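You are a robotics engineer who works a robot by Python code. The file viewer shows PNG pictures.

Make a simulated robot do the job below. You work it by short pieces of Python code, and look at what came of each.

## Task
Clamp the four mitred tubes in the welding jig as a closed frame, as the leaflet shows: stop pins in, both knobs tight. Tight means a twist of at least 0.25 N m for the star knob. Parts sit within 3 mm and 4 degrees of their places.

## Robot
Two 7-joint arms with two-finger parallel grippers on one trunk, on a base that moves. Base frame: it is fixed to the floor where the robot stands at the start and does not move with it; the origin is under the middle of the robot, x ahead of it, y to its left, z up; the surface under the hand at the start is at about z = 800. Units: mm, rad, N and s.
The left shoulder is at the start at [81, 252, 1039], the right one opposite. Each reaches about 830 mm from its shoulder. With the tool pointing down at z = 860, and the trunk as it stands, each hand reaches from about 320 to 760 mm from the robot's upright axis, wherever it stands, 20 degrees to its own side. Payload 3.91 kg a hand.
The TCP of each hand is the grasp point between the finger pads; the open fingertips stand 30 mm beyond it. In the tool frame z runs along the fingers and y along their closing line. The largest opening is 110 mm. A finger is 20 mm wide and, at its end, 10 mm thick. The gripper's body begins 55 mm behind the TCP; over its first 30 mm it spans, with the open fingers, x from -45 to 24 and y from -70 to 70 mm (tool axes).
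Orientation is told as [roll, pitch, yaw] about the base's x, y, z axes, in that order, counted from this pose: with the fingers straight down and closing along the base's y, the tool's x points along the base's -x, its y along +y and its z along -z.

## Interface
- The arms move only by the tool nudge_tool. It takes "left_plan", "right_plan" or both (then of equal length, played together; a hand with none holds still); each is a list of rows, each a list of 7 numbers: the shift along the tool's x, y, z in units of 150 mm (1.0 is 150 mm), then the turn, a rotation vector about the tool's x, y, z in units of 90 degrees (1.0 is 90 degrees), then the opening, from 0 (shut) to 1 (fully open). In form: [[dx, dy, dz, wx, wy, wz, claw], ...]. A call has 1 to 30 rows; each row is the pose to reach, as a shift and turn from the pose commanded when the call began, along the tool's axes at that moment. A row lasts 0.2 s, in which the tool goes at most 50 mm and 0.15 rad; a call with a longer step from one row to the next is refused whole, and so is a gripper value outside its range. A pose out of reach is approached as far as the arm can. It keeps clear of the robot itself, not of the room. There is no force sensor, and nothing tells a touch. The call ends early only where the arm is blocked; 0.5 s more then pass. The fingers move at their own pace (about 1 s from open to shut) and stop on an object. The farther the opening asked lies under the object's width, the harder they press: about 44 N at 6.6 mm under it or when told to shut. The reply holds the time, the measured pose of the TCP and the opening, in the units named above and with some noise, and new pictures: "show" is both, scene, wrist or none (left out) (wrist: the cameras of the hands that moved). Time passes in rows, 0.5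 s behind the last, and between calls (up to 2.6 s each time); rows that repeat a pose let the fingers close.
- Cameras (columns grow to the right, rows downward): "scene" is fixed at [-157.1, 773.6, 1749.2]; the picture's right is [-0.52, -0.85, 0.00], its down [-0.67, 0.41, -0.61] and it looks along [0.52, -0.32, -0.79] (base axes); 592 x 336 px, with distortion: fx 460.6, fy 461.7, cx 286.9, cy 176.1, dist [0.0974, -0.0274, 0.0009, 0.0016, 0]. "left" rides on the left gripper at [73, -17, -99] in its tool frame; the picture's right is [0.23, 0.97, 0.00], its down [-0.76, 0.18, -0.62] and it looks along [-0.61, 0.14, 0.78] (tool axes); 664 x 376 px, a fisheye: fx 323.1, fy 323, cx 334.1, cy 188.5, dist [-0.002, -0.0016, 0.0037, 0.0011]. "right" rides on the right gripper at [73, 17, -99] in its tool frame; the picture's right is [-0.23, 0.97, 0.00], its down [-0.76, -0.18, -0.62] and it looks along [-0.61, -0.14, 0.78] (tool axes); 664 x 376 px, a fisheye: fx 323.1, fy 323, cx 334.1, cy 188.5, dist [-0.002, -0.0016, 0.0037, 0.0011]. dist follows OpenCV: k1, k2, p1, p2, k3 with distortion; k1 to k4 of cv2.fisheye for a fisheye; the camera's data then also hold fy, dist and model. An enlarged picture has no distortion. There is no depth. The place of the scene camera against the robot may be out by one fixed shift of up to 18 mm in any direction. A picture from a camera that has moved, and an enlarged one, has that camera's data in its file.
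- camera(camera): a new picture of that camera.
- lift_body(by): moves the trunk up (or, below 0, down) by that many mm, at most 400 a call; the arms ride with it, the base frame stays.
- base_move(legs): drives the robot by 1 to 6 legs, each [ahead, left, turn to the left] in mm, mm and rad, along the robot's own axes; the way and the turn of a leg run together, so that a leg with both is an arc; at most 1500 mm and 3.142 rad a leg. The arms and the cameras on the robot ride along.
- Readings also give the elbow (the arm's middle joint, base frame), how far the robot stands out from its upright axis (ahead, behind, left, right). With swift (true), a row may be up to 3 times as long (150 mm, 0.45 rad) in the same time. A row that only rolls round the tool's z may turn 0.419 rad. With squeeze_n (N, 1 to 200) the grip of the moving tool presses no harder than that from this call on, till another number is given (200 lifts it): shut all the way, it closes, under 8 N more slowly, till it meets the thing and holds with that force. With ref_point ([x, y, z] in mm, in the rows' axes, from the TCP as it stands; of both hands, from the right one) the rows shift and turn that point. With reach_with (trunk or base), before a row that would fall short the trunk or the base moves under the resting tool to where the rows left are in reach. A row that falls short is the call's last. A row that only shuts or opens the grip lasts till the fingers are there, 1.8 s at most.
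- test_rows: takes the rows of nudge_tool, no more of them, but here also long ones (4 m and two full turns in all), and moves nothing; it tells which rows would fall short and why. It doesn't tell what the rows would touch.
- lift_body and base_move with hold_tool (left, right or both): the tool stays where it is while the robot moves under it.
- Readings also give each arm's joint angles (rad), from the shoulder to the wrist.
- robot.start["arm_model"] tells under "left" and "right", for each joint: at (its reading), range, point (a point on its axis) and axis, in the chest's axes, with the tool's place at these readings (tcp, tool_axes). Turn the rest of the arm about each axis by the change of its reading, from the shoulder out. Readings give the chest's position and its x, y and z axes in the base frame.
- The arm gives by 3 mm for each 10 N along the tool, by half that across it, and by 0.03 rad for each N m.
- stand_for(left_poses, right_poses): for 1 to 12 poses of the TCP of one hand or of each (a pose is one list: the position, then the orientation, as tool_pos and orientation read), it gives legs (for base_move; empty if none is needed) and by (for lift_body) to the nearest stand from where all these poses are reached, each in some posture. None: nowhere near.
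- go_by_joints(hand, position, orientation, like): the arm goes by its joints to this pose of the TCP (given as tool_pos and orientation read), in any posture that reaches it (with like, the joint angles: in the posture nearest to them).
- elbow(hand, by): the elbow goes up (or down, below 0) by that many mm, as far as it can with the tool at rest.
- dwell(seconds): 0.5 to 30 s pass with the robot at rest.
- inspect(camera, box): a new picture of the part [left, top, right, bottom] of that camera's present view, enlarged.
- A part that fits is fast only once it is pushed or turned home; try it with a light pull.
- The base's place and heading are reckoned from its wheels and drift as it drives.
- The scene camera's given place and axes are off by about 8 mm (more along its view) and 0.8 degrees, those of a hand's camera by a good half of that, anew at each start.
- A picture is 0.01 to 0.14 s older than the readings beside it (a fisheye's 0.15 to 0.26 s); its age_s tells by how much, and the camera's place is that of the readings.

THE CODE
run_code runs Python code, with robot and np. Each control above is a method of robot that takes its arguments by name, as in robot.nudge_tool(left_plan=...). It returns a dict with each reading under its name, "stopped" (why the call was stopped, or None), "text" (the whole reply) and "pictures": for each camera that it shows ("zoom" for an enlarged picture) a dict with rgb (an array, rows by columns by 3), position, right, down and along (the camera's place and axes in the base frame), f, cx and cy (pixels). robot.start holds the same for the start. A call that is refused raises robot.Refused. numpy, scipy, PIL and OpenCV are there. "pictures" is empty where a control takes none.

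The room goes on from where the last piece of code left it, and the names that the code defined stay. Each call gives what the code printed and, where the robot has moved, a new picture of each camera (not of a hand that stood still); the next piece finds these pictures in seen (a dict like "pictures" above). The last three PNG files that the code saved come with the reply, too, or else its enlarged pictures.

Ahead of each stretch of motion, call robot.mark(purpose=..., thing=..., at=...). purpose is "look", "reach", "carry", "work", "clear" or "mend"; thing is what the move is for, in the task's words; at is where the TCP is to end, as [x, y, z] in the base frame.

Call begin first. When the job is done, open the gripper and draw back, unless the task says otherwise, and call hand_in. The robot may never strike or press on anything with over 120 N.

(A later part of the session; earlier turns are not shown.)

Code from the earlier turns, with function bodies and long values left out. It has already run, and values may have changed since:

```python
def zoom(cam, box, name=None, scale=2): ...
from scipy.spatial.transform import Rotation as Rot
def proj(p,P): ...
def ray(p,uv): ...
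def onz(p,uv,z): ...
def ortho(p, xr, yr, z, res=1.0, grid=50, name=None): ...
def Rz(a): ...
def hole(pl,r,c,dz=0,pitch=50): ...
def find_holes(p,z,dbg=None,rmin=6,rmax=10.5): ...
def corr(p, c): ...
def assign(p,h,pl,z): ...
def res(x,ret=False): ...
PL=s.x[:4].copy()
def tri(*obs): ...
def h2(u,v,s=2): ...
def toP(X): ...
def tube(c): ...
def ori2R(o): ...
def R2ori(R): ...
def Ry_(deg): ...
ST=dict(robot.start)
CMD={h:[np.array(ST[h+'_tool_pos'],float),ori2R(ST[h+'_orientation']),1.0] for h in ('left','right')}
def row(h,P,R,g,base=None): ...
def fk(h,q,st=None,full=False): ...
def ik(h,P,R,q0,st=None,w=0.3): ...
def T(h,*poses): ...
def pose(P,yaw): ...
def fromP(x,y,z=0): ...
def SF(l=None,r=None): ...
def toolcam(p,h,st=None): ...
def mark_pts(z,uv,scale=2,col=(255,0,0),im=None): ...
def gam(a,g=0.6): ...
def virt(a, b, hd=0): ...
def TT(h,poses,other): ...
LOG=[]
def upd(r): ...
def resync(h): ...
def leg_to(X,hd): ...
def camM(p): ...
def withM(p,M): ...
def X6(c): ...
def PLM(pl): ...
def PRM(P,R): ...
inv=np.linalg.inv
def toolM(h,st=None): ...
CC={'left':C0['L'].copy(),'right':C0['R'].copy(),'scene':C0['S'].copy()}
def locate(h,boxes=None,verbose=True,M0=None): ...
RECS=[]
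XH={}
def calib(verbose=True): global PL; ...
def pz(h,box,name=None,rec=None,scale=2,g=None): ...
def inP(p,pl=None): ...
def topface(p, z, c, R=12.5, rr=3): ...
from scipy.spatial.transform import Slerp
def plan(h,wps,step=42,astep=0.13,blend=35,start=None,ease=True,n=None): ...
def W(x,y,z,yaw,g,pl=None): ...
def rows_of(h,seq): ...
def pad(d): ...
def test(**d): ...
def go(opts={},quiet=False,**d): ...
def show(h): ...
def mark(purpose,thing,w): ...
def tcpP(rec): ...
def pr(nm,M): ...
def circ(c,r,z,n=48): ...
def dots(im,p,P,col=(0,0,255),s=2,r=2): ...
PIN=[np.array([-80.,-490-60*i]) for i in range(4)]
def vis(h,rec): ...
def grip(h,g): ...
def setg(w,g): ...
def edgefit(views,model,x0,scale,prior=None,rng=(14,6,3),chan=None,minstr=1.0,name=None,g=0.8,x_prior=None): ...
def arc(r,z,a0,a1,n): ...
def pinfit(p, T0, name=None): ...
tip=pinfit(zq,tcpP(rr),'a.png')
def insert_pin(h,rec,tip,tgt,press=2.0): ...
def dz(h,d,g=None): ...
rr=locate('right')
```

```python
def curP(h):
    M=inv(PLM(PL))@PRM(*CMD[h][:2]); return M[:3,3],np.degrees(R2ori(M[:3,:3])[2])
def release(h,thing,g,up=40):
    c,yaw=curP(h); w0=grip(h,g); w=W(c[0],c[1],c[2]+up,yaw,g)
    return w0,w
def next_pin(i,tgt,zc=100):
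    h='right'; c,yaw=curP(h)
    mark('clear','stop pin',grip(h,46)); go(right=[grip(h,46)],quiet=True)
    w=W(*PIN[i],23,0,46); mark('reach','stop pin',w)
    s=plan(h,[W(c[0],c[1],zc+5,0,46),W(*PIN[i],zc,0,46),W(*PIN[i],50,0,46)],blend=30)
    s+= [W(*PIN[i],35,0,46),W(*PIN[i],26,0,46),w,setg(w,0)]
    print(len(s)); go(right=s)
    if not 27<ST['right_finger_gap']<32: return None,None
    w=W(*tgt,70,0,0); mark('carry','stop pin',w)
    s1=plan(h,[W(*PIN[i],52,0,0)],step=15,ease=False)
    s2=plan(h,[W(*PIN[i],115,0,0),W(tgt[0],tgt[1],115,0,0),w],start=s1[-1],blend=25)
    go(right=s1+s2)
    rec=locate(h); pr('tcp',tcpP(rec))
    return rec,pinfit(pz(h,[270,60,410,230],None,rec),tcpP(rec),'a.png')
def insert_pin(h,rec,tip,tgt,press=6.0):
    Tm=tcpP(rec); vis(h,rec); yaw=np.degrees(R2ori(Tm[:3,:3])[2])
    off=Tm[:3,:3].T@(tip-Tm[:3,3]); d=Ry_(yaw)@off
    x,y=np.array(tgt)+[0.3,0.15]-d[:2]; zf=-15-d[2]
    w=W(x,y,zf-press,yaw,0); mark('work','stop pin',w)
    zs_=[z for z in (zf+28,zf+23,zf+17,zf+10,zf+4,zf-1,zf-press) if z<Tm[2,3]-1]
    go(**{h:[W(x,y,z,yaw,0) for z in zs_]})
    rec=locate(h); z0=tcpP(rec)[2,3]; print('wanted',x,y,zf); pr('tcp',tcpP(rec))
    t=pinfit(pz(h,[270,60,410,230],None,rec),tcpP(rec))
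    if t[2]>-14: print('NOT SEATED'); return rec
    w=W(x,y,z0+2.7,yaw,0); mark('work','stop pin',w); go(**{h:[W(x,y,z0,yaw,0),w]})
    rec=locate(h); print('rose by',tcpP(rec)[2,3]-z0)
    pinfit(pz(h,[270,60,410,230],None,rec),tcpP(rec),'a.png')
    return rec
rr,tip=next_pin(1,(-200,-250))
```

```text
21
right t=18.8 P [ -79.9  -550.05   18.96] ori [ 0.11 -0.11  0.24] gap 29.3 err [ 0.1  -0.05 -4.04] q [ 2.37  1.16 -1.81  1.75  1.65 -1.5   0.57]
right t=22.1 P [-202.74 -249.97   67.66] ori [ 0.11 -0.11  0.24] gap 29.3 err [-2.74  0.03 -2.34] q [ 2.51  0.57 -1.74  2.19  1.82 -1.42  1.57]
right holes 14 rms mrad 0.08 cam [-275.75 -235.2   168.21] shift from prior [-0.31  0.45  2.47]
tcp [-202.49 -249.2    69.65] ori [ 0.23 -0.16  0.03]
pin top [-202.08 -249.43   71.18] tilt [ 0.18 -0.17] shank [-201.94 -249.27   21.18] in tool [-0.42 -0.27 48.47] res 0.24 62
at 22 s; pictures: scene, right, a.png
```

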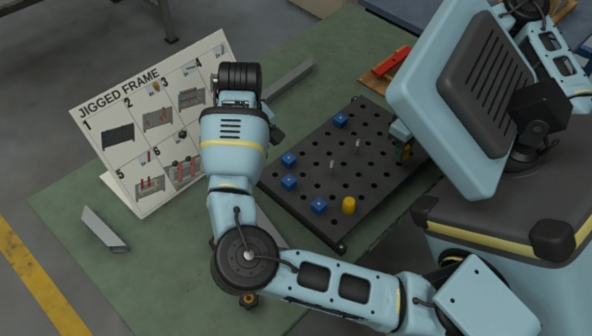

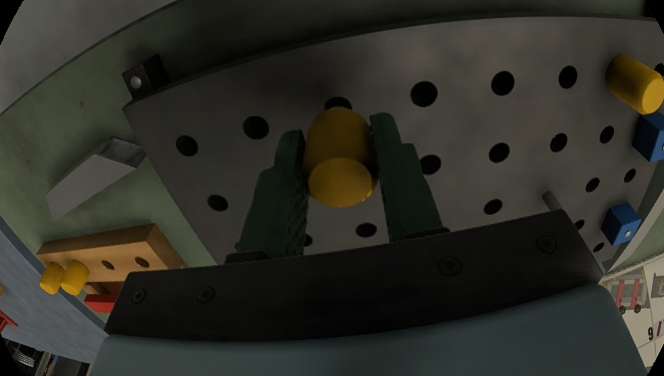

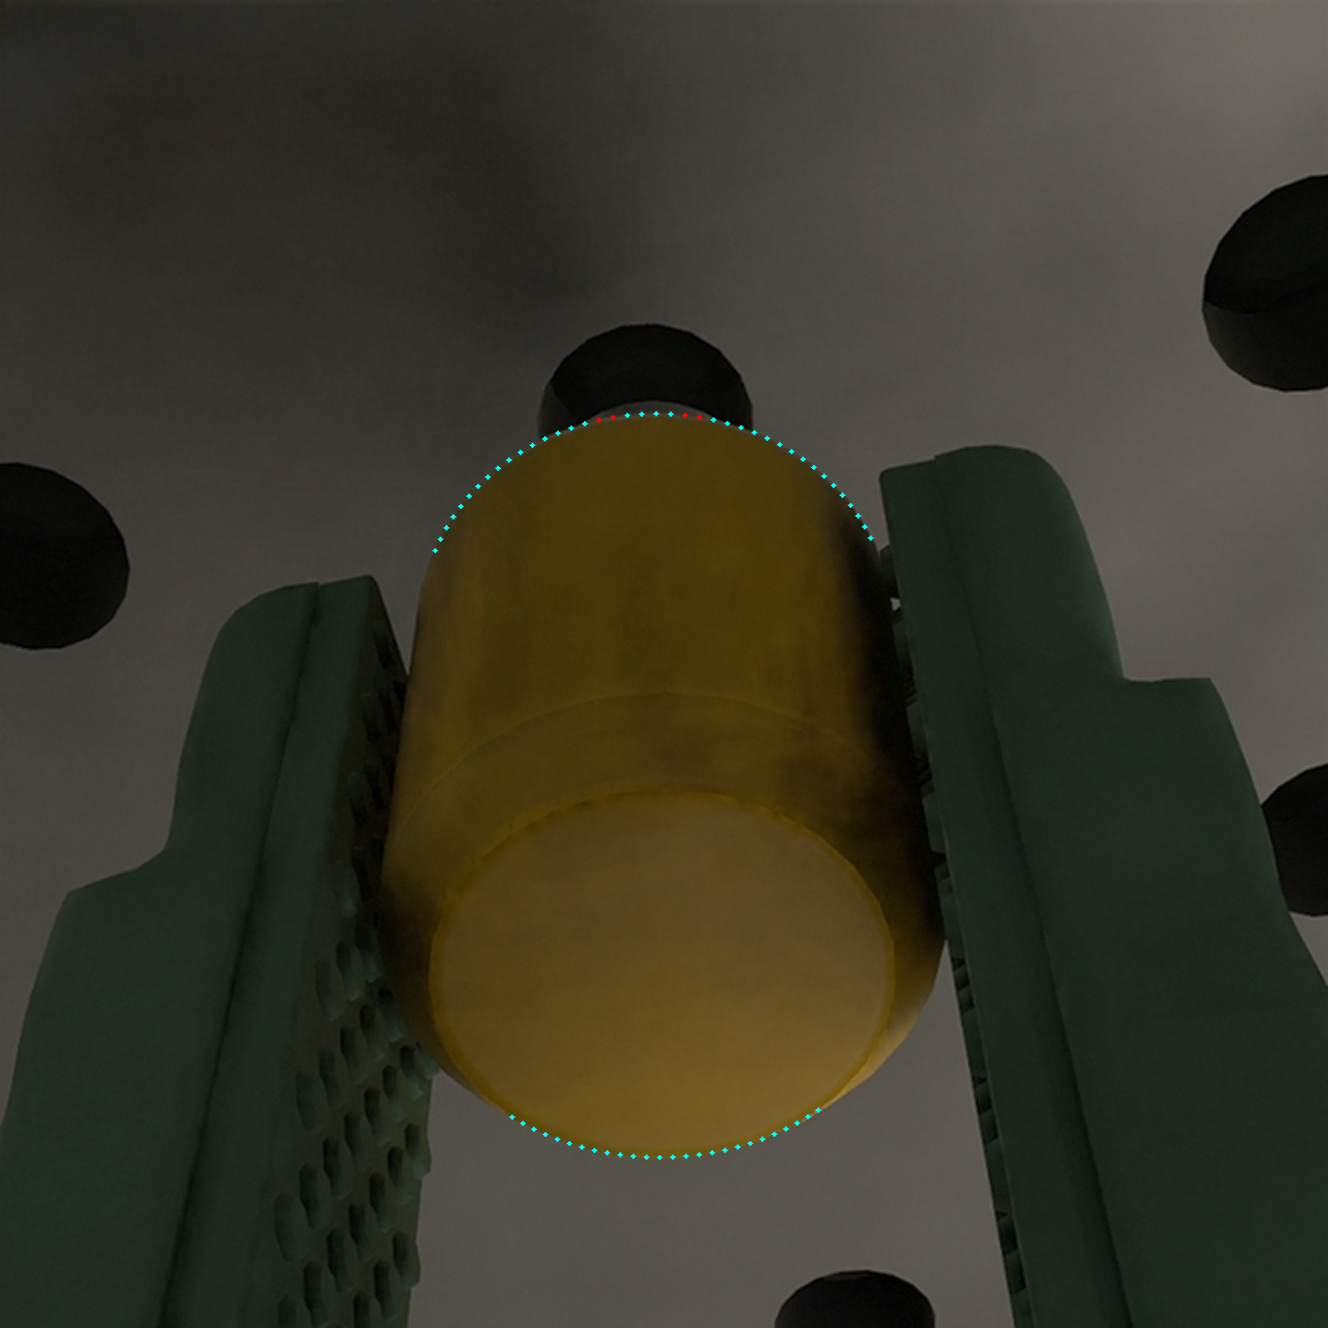

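```python
DEL={'right':Rz(PL[3])@Rot.from_euler('xyz',[0.36,0,0.1],degrees=True).as_matrix()@Rz(-PL[3]),'left':Rot.from_euler('xyz',[0.002,0.001,0]).as_matrix()}
def row(h,P,R,g,base=None):
    P0,R0_,_=base or CMD[h]
    return [*((DEL[h]@R0_).T@(np.asarray(P)-P0)/150),*(Rot.from_matrix(R0_.T@R).as_rotvec()/(np.pi/2)),float(g)]
def vis(h,rec):
    M=PLM(PL)@tcpP(rec); DEL[h]=DEL[h]@CMD[h][1]@M[:3,:3].T
    CMD[h][0]=M[:3,3].copy(); CMD[h][1]=M[:3,:3].copy()
rr=insert_pin('right',rr,tip,(-200,-250))
print(np.degrees(Rot.from_matrix(DEL['right']).as_rotvec()))
```

```text
right t=23.9 P [-200.12 -250.17   33.76] ori [ 0.11 -0.06  0.13] gap 29.3 err [ 0.   -0.59  6.29] q [ 2.44  0.56 -1.8   2.19  1.73 -1.37  1.58]
right holes 12 rms mrad 0.09 cam [-273.02 -235.67  132.06] shift from prior [-0.12  1.4  -0.89]
wanted -200.12252781190887 -249.58143596746072 33.47057275635888
tcp [-199.76 -249.83   33.53] ori [ 0.11 -0.15  0.06]
pin top [-199.32 -249.88   35.09] tilt [-0.36 -0.15] shank [-199.18 -250.19  -14.91] in tool [-0.44 -0.45 48.43] res 0.38 66
right t=24.5 P [-199.38 -250.55   33.86] ori [-0.06  0.34  0.13] gap 29.3 err [ 0.74 -0.96 -2.36] q [ 2.44  0.56 -1.79  2.19  1.74 -1.38  1.58]
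right holes 12 rms mrad 0.08 cam [-272.5  -235.59  132.42] shift from prior [-1.66  0.61 -0.64]
rose by 0.07934459786385162
pin top [-199.13 -249.85   35.13] tilt [-0.22  0.07] shank [-199.19 -250.04  -14.87] in tool [-0.49 -0.38 48.48] res 0.44 66
[0.09 0.18 0.08]
at 25 s; pictures: scene, right, a.png
```

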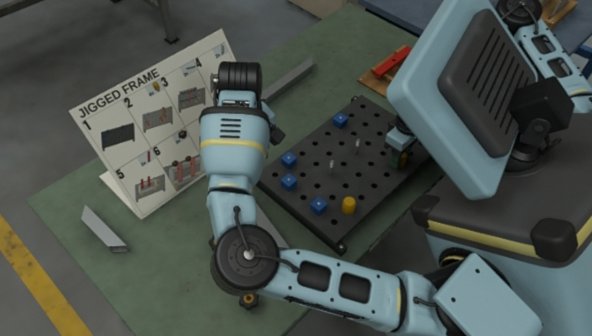

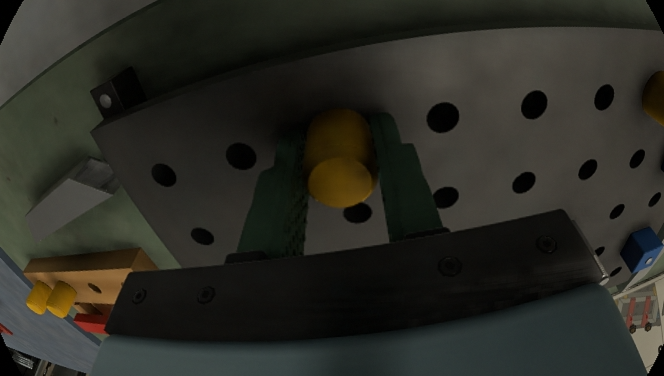

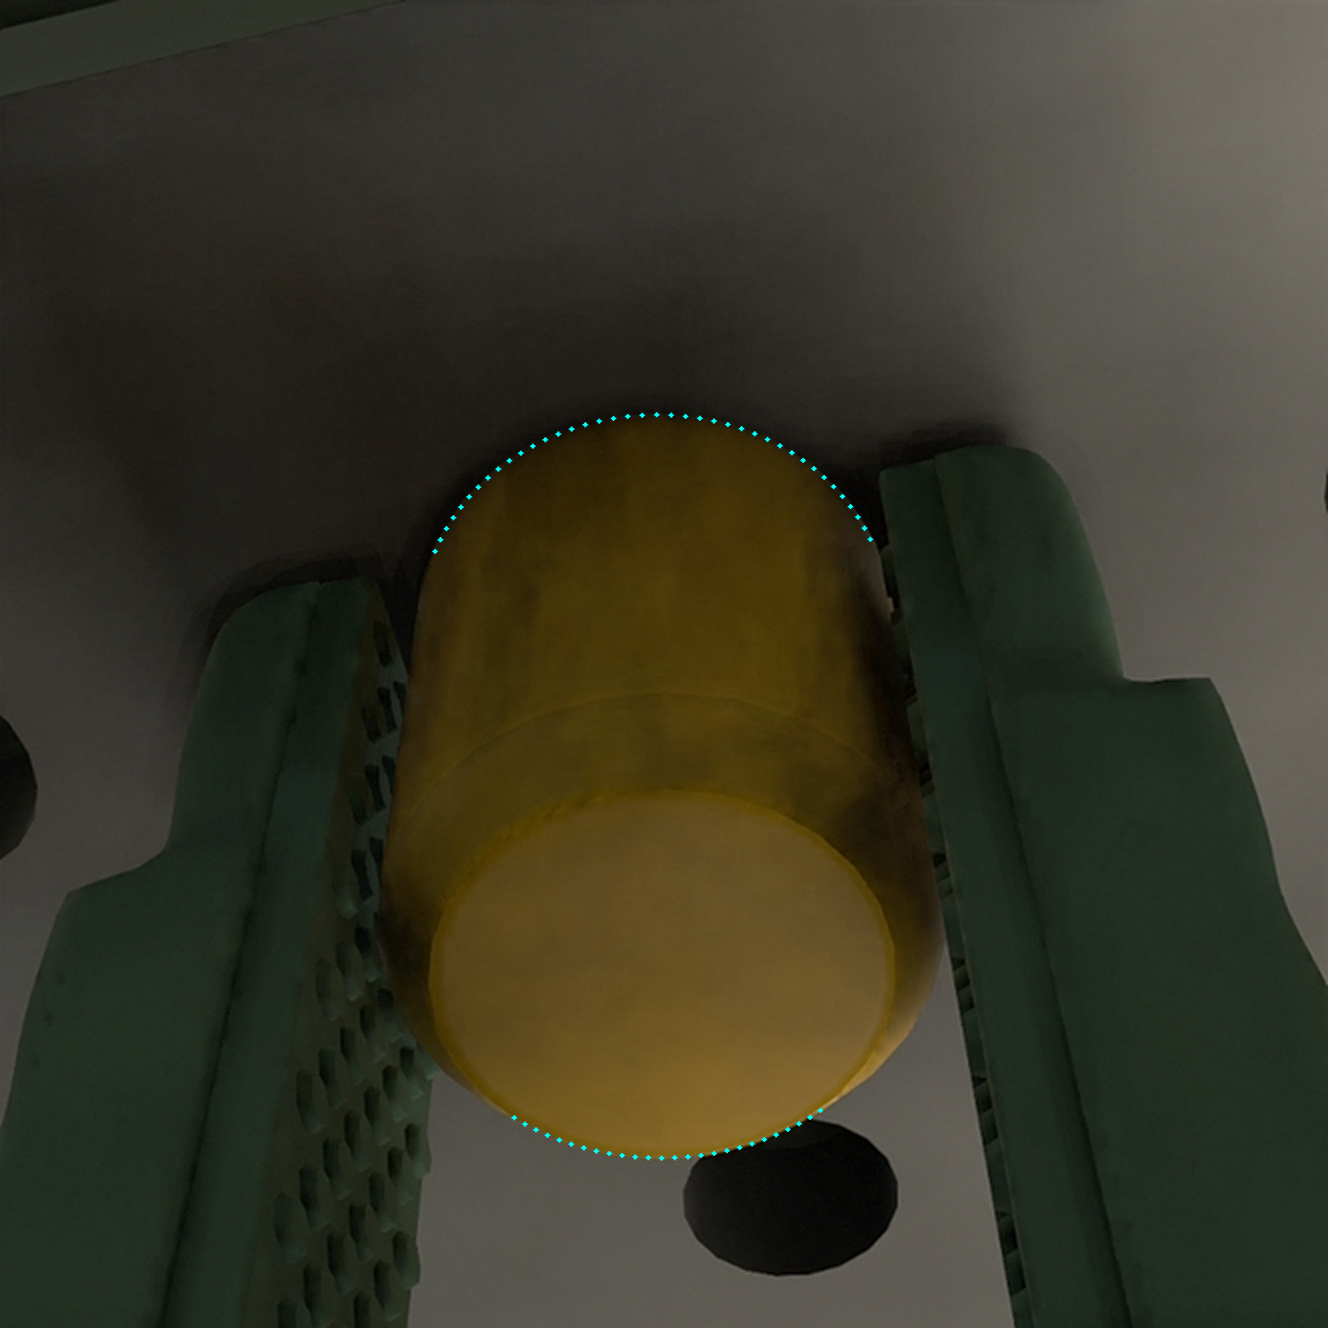

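```python
rr,tip=next_pin(2,(-150,-300))
```

```text
17
right t=29.3 P [ -77.11 -611.69   20.66] ori [0.29 0.06 0.07] gap 29.4 err [ 2.89 -1.69 -2.34] q [ 2.38  1.22 -1.82  1.63  1.65 -1.52  0.39]
right t=32.5 P [-147.06 -300.11   69.06] ori [ 0.06 -0.   -0.05] gap 29.4 err [ 2.94 -0.11 -0.94] q [ 2.49  0.7  -1.76  2.06  1.81 -1.48  1.32]
right holes 26 rms mrad 0.28 cam [-221.   -286.28  170.88] shift from prior [-1.11 -0.41  3.33]
tcp [-148.11 -300.64   72.1 ] ori [ 0.06  0.05 -0.03]
pin top [-148.74 -300.85   72.05] tilt [0.2  0.02] shank [-148.76 -300.67   22.05] in tool [ 0.6  -0.08 50.05] res 0.28 62
at 33 s; pictures: scene, right, a.png
```

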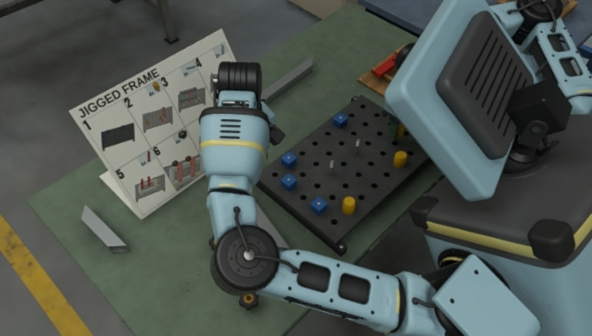

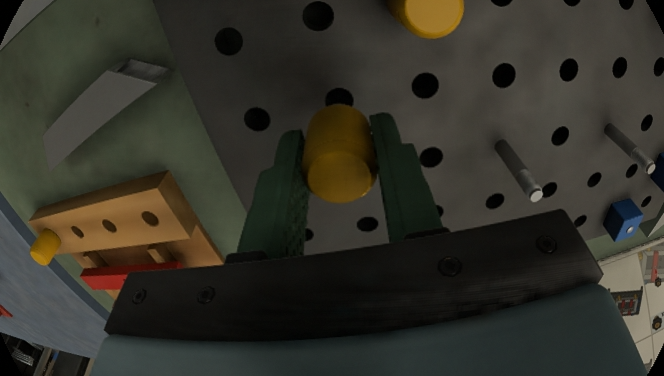

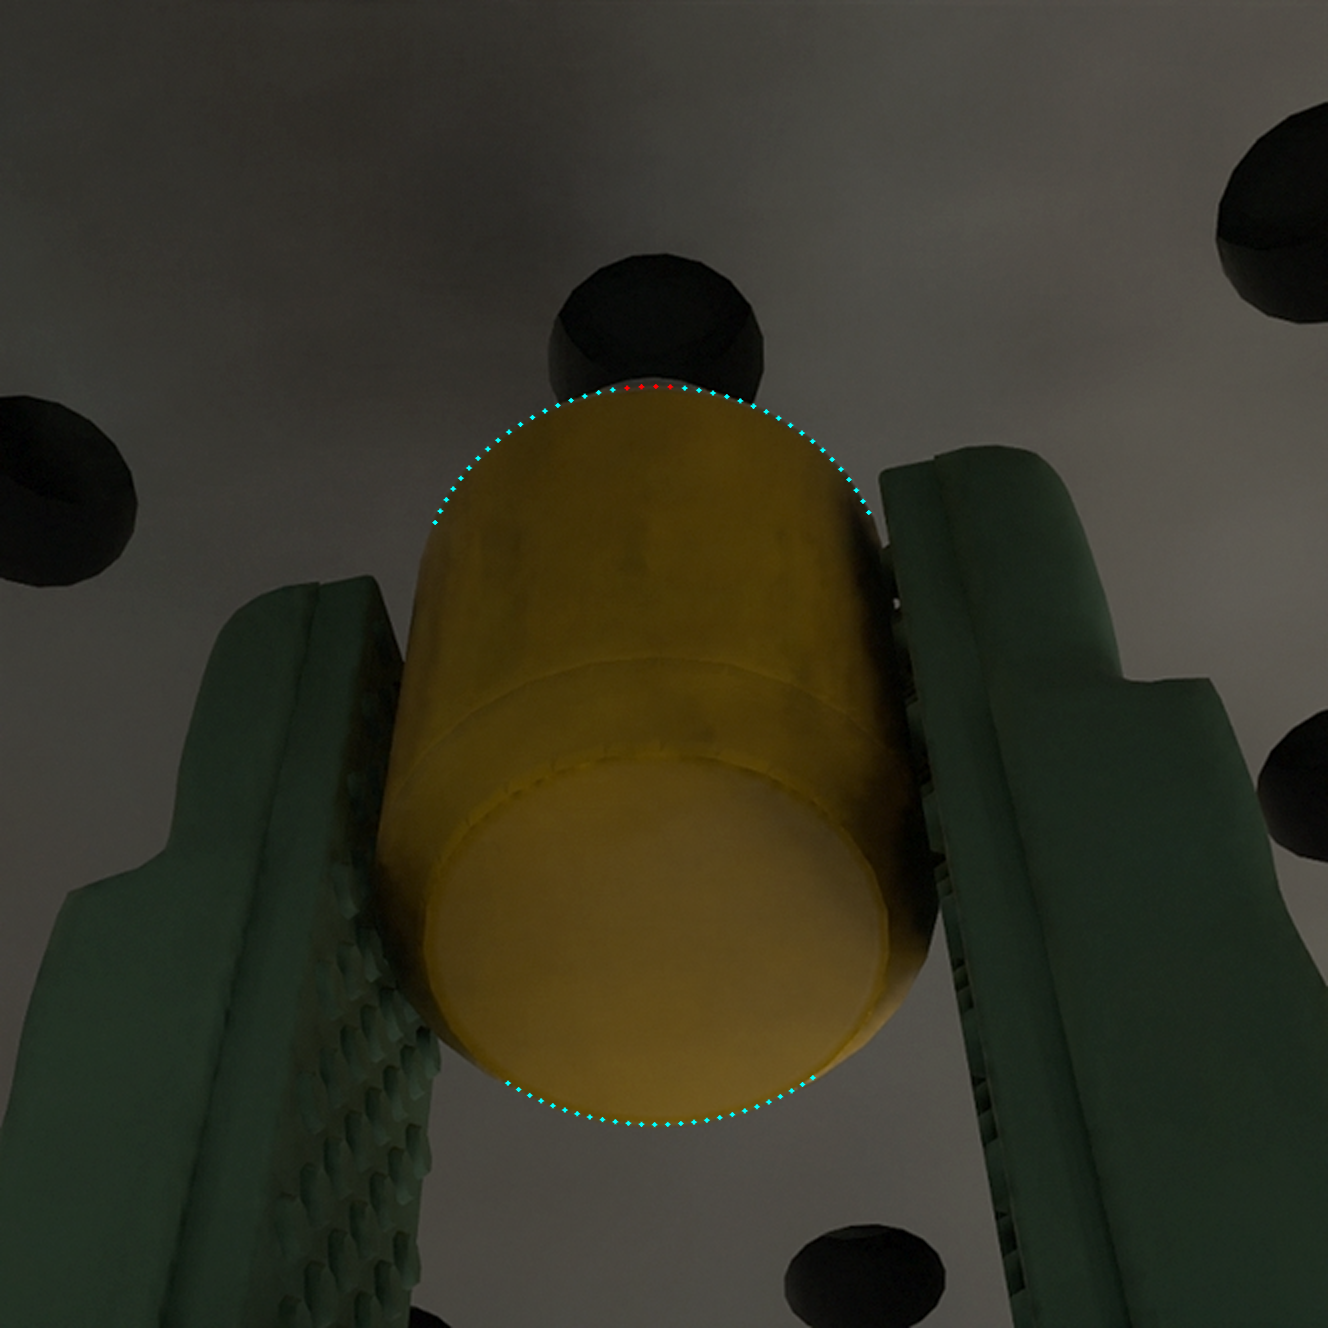

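```python
rr=locate('right'); pr('tcp',tcpP(rr)); tip=pinfit(pz('right',[270,60,410,230],None,rr),tcpP(rr))
print(rr['full']['age_s'])
pr('seen',inv(PLM(PL))@camM(seen['right'])@X6(CC['right'])@inv(XH['right'])); print(seen['right']['age_s'])
pr('given',inv(PLM(PL))@rr['given']@X6(CC['right'])@inv(XH['right']))
print(LOG[-1]['text'])
```

```text
right holes 26 rms mrad 0.28 cam [-221.   -286.28  170.88] shift from prior [-1.11 -0.42  3.33]
tcp [-148.11 -300.64   72.1 ] ori [ 0.06  0.05 -0.03]
pin top [-148.74 -300.85   72.04] tilt [0.2  0.02] shank [-148.76 -300.67   22.04] in tool [ 0.6  -0.08 50.05] res 0.26 61
0.225
seen [-146.96 -300.19   68.79] ori [ 0.08  0.03 -0.03]
0.225
given [-146.96 -300.19   68.79] ori [ 0.08  0.03 -0.03]
clock: 32.5
left_tool_pos: [396.9, 507.5, 1039.7]
left_orientation: [-0.002, 0.003, 0.03]
left_finger_gap: 60.2
left_joint angles: [2.505, 0.726, -1.501, 1.506, 1.822, -1.881, 0.635]
left_elbow: [143.3, 647.6, 1129.5]
right_tool_pos: [382.9, 87.0, 908.4]
right_orientation: [0.001, 0.0, 0.228]
right_finger_gap: 29.4
right_joint angles: [2.487, 0.696, -1.756, 2.061, 1.806, -1.478, 1.325]
right_elbow: [350.7, -222.4, 1120.0]
right joints allow a turn about the tool's z of: [1.745, -4.363]
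trunk travel left (down, up): [-300.0, 214.0]
robot x, y, heading: [-83.1, 136.4, 0.225]
stands out: [604.0, 316.0, 521.0, 511.0]
chest position: [-20.3, 152.3, 1046.9]
chest axes: [[0.8106, 0.184, -0.5559], [-0.2214, 0.9752, -0.0001], [0.5421, 0.1232, 0.8312]]
at 33 s; pictures: 208_zoom.png, 209_zoom.png, 210_zoom.png
```

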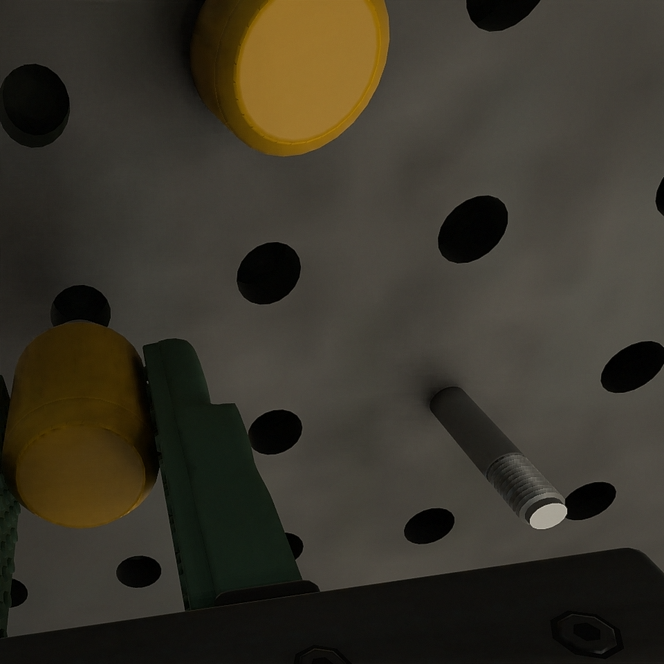

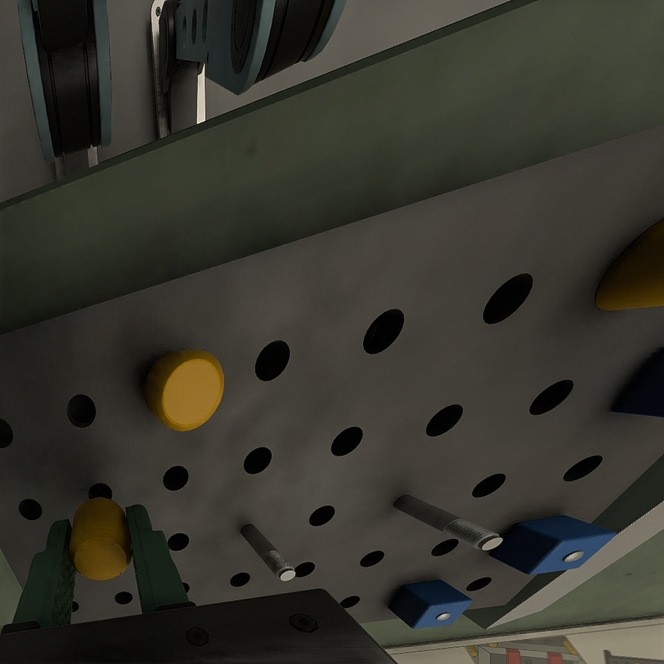

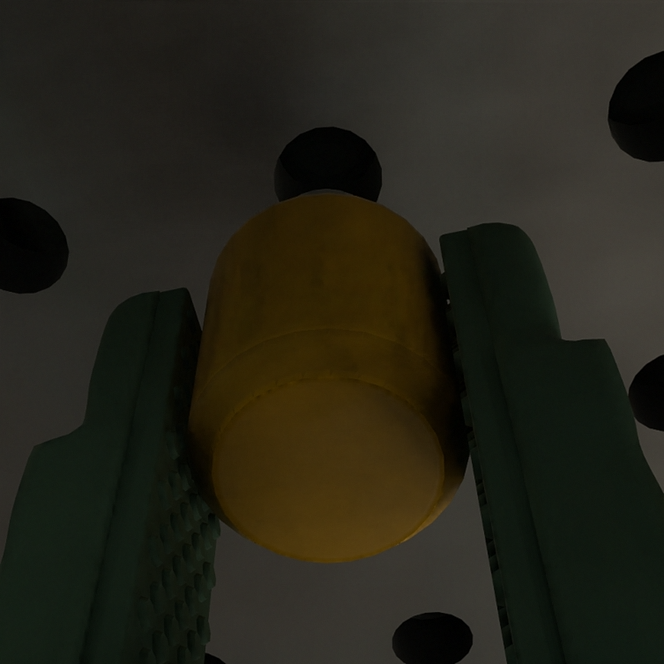

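```python
upd(robot.dwell(seconds=0.5)); show('right')
rr=locate('right'); pr('tcp',tcpP(rr)); tip=pinfit(pz('right',[270,60,410,230],None,rr),tcpP(rr),'a.png')
```

```text
right t=33.0 P [-147.01 -300.32   69.26] ori [ 0.06 -0.   -0.05] gap 29.4 err [ 2.99 -0.32 -0.74] q [ 2.49  0.7  -1.75  2.06  1.81 -1.48  1.32]
right holes 26 rms mrad 0.28 cam [-220.28 -285.73  168.13] shift from prior [-0.45  0.35  0.48]
tcp [-147.3 -300.    69.4] ori [0.09 0.01 0.01]
pin top [-147.95 -300.2    69.37] tilt [ 0.21 -0.02] shank [-147.93 -300.01   19.37] in tool [ 0.62 -0.09 50.03] res 0.26 61
at 33 s; pictures: scene, a.png
```

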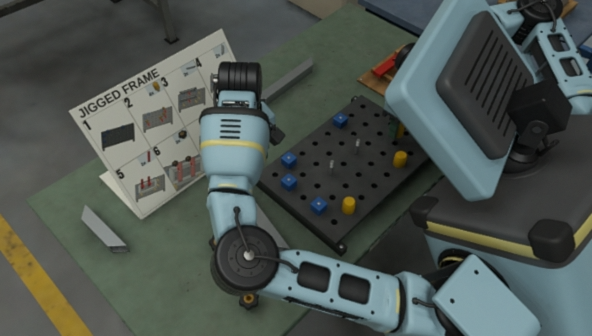

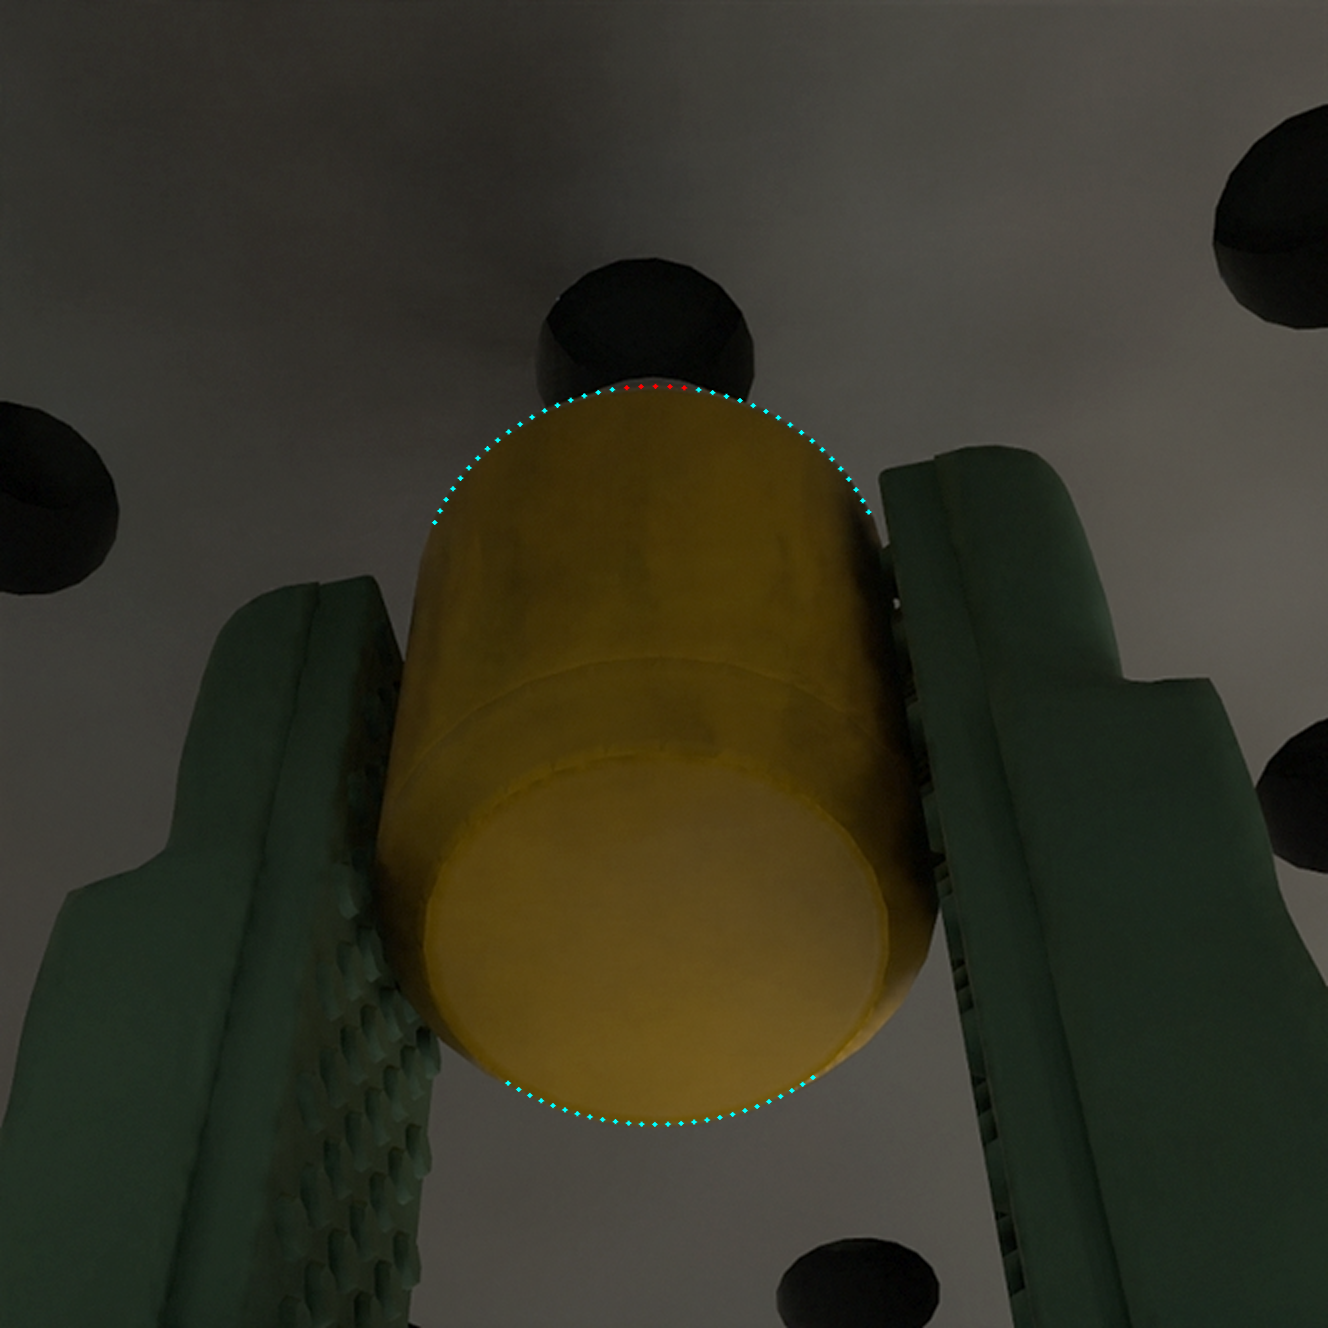

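```python
for r_ in RECS:
    if 'clock' in r_ and r_['h']=='right' and 11<r_['clock']<32.9: r_['use']=False
_plan=plan
def plan(h,wps,fin=True,**k):
    s=_plan(h,wps,**k)
    if fin and k.get('ease',True) and len(s)>=2:
        a,b=s[-2],s[-1]; d=np.linalg.norm(b[0]-a[0]); f=1-min(0.15,1.0/max(d,1e-6))
        s=s[:-1]+[(a[0]+f*(b[0]-a[0]),Slerp([0,1],Rot.from_matrix([a[1],b[1]]))(f).as_matrix(),b[2]),b]
    return s
def insert_pin(h,rec,tip,tgt,press=6.0,pull=True):
    Tm=tcpP(rec); vis(h,rec); yaw=np.degrees(R2ori(Tm[:3,:3])[2])
    off=Tm[:3,:3].T@(tip-Tm[:3,3]); d=Ry_(yaw)@off
    x,y=np.array(tgt)+[0.3,0.1]-d[:2]; zf=-15-d[2]
    w=W(x,y,zf-press,yaw,0); mark('work','stop pin',w)
    zs_=[z for z in (zf+28,zf+23,zf+17,zf+10,zf+4,zf-1,zf-press+0.5,zf-press) if z<Tm[2,3]-1]
    go(**{h:[W(x,y,z,yaw,0) for z in zs_]})
    rec=locate(h); z0=tcpP(rec)[2,3]; print('wanted',x,y,zf); pr('tcp',tcpP(rec))
    t=pinfit(pz(h,[270,60,410,230],None,rec),tcpP(rec),'a.png')
    if t[2]>-14: print('NOT SEATED'); return rec
    if pull:
        w=W(x,y,z0+3,yaw,0); mark('work','stop pin',w); go(**{h:[W(x,y,z0,yaw,0),W(x,y,z0+2.8,yaw,0),w,w]})
        rec=locate(h); print('rose by',tcpP(rec)[2,3]-z0)
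        pinfit(pz(h,[270,60,410,230],None,rec),tcpP(rec),'a.png')
    return rec
rr=insert_pin('right',rr,tip,(-150,-300))
```

```text
right t=34.9 P [-148.85 -300.72   34.26] ori [-0.11 -0.06 -0.05] gap 29.4 err [ 0.23 -0.91  5.23] q [ 2.43  0.69 -1.8   2.08  1.72 -1.42  1.35]
right holes 20 rms mrad 0.39 cam [-222.28 -284.95  133.63] shift from prior [-1.33  1.07 -0.43]
wanted -149.0751721379313 -299.8097533422033 35.03332827337622
tcp [-149.19 -299.61   35.05] ori [-0.12 -0.07 -0.02]
pin top [-149.81 -299.75   35.05] tilt [-0.15 -0.06] shank [-149.76 -299.88  -14.95] in tool [ 0.63 -0.16 49.99] res 0.27 65
right t=35.9 P [-149.45 -300.68   37.96] ori [ 0.11 -0.11  0.01] gap 29.4 err [-0.38 -0.87 -0.08] q [ 2.43  0.7  -1.79  2.08  1.73 -1.43  1.35]
right holes 19 rms mrad 0.33 cam [-222.55 -285.49  135.75] shift from prior [-0.31  0.33  0.01]
rose by 2.210589811583006
pin top [-150.   -299.89   37.41] tilt [-0.07 -0.11] shank [-149.9  -299.95  -12.59] in tool [ 0.77 -0.17 49.84] res 0.25 66
at 36 s; pictures: scene, right, a.png
```

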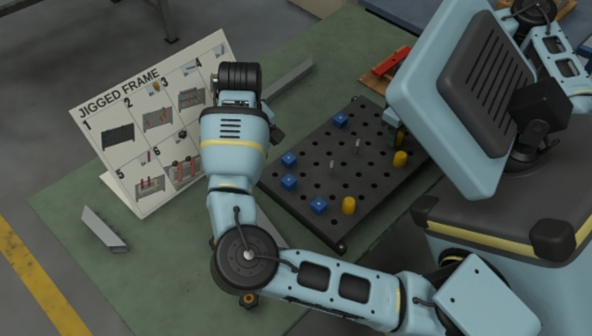

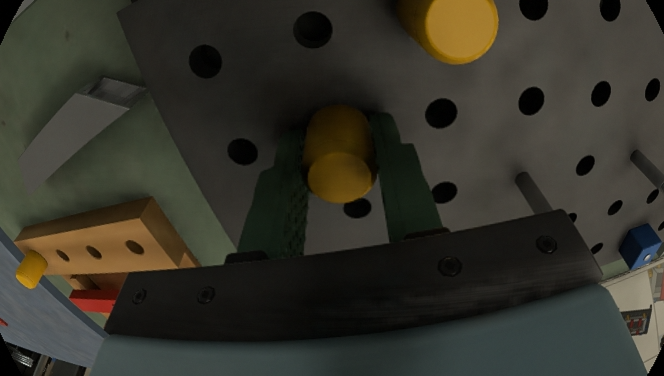

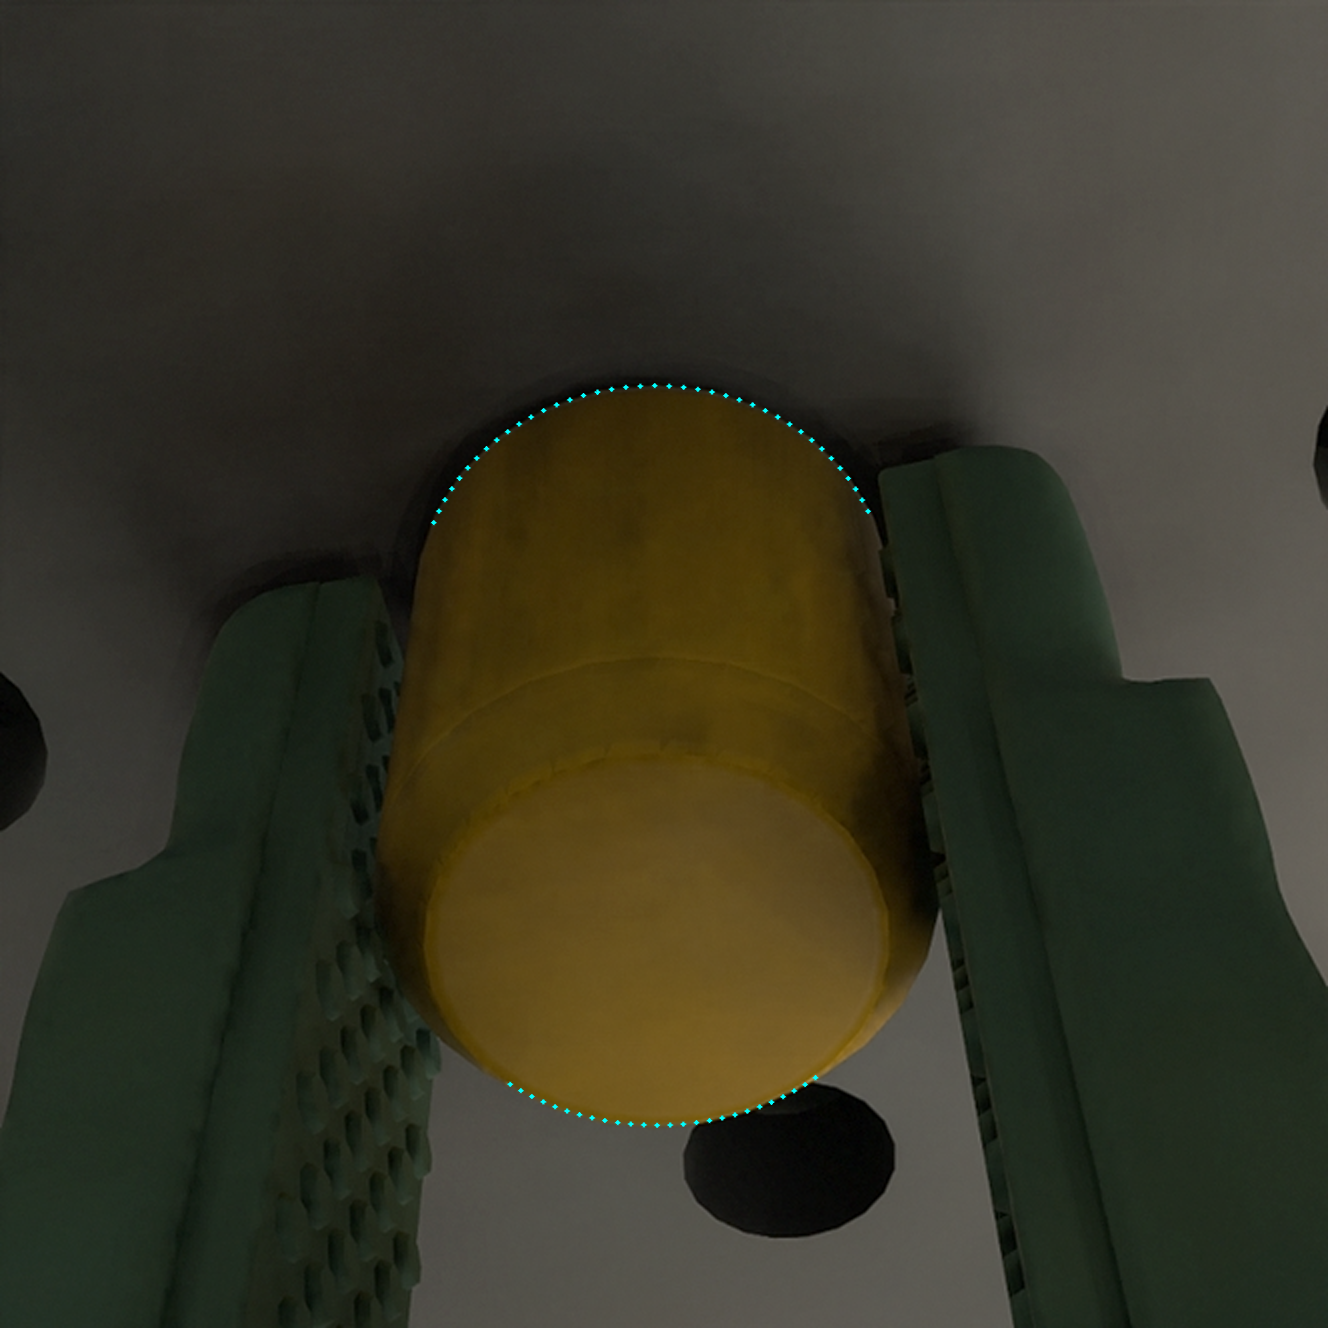

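```python
c,yaw=curP('right'); x,y=c[:2]; zf=35.05
w=W(x,y,zf-10,yaw,0); mark('work','stop pin',w)
go(right=[W(x,y,zf+z,yaw,0) for z in (12,24,27,22,12,4,-2,-9.5,-10)])
rec=locate('right'); z0=tcpP(rec)[2,3]; pr('tcp',tcpP(rec)); t0=pinfit(pz('right',[270,60,410,230],None,rec),tcpP(rec))
w=W(x,y,z0+1.8,yaw,0); mark('work','stop pin',w); go(right=[W(x,y,z0-2,yaw,0),W(x,y,z0+1.7,yaw,0),w,w])
rec=locate('right'); print('rose by',tcpP(rec)[2,3]-z0); t1=pinfit(pz('right',[270,60,410,230],None,rec),tcpP(rec),'a.png'); print(t1-t0)
```

```text
right t=37.8 P [-148.77 -301.25   34.26] ori [0.   0.   0.01] gap 29.4 err [ 0.31 -1.44  9.21] q [ 2.42  0.69 -1.8   2.08  1.72 -1.42  1.35]
right holes 19 rms mrad 0.24 cam [-222.44 -284.93  133.5 ] shift from prior [-0.98  1.07 -0.16]
tcp [-149.24 -299.57   34.99] ori [-0.09 -0.13 -0.04]
pin top [-149.86 -299.73   35.02] tilt [-0.15 -0.11] shank [-149.76 -299.86  -14.98] in tool [ 0.64 -0.21 49.98] res 0.26 65
right t=38.7 P [-148.87 -300.81   34.76] ori [-0.   -0.11  0.01] gap 29.4 err [ 0.21 -1.   -2.03] q [ 2.42  0.69 -1.79  2.08  1.72 -1.43  1.35]
right holes 19 rms mrad 0.37 cam [-222.68 -285.23  133.82] shift from prior [-1.12  0.76 -0.34]
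rose by 0.40839579192898157
pin top [-149.9  -299.77   35.42] tilt [-0.03 -0.21] shank [-149.72 -299.79  -14.58] in tool [ 0.62 -0.19 49.98] res 0.3 64
[0.04 0.07 0.41]
at 39 s; pictures: scene, a.png
```

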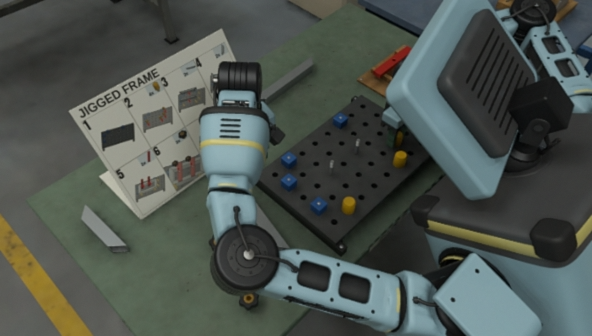

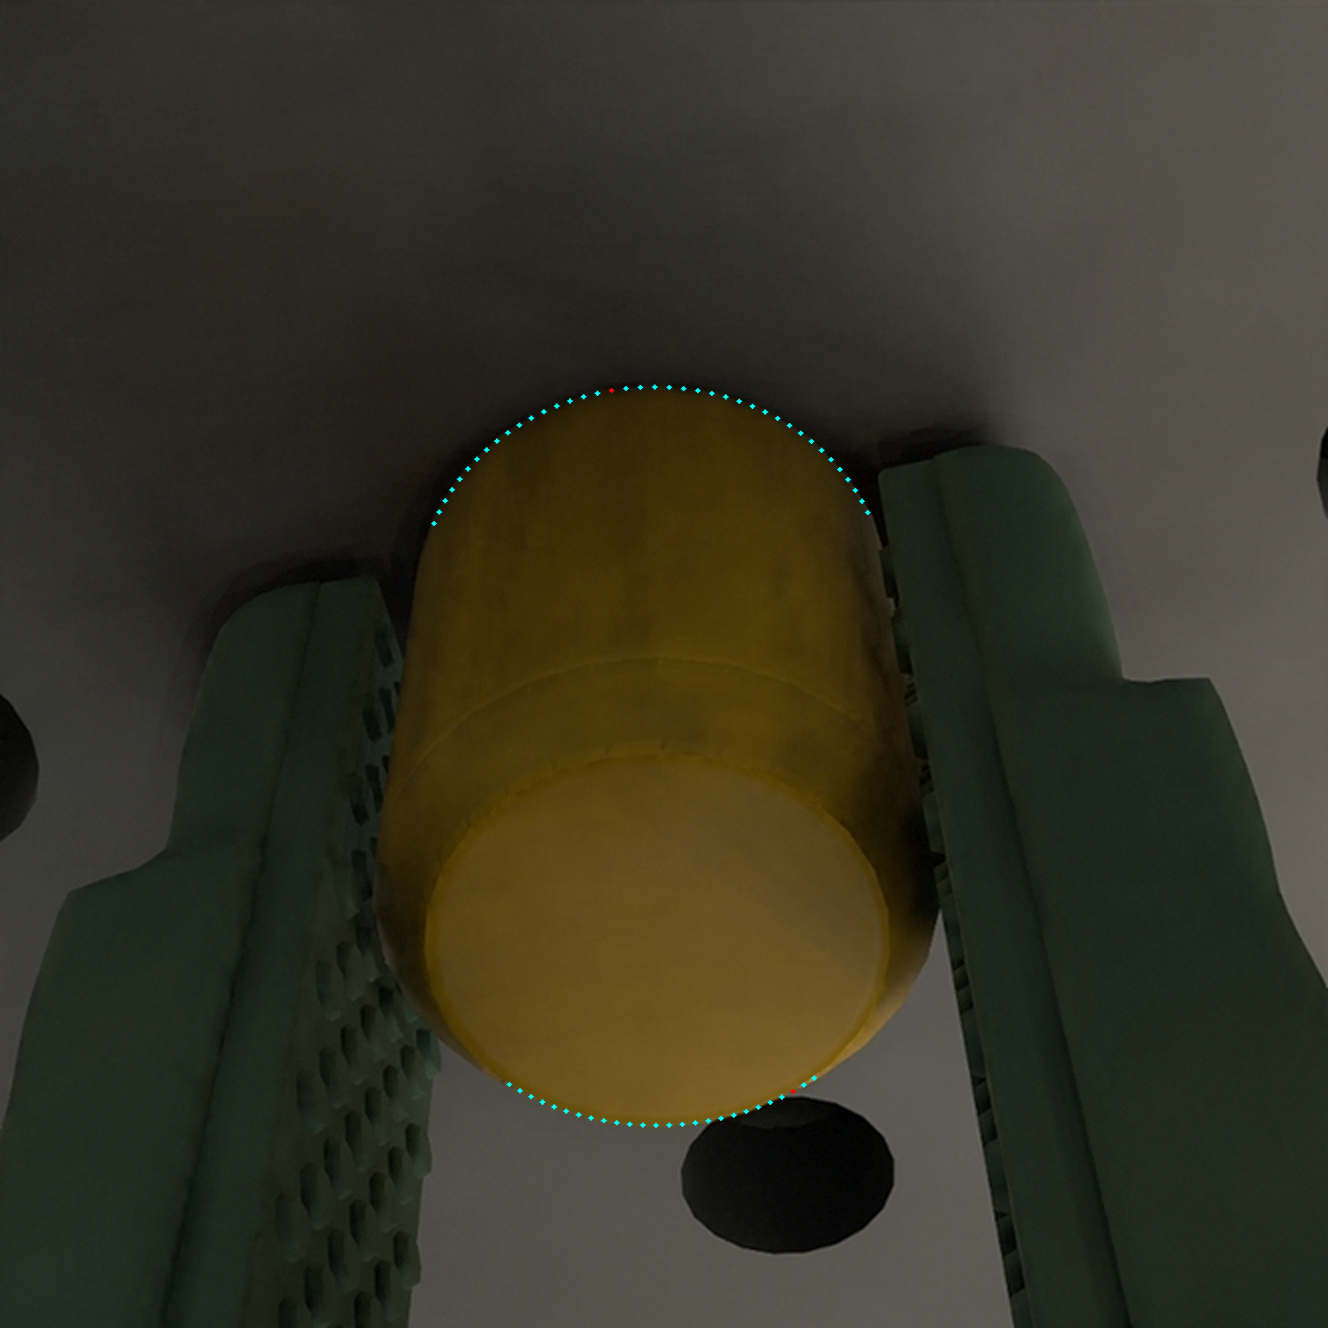

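```python
w=dz('right',-3); mark('work','stop pin',w); go(right=[w],quiet=True)
rr,tip=next_pin(3,(-50,-300))
```

```text
18
right t=44.1 P [ -81.92 -671.56   22.26] ori [0.   0.   0.01] gap 29.3 err [-1.92 -1.56 -0.74] q [ 2.4   1.27 -1.84  1.51  1.64 -1.54  0.22]
right t=47.6 P [ -49.04 -300.24   69.46] ori [0.   0.   0.01] gap 29.3 err [ 0.96 -0.24 -0.54] q [ 2.43  0.56 -1.76  1.66  1.79 -1.51  1.06]
right holes 21 rms mrad 0.29 cam [-121.91 -284.86  170.46] shift from prior [-0.29  0.98  0.41]
tcp [ -48.91 -299.44   71.8 ] ori [-0.06 -0.01 -0.02]
pin top [ -45.91 -299.62   69.69] tilt [-0.05 -0.04] shank [ -45.88 -299.67   19.69] in tool [-3.02 -0.17 52.11] res 0.28 64
at 48 s; pictures: scene, right, a.png
```

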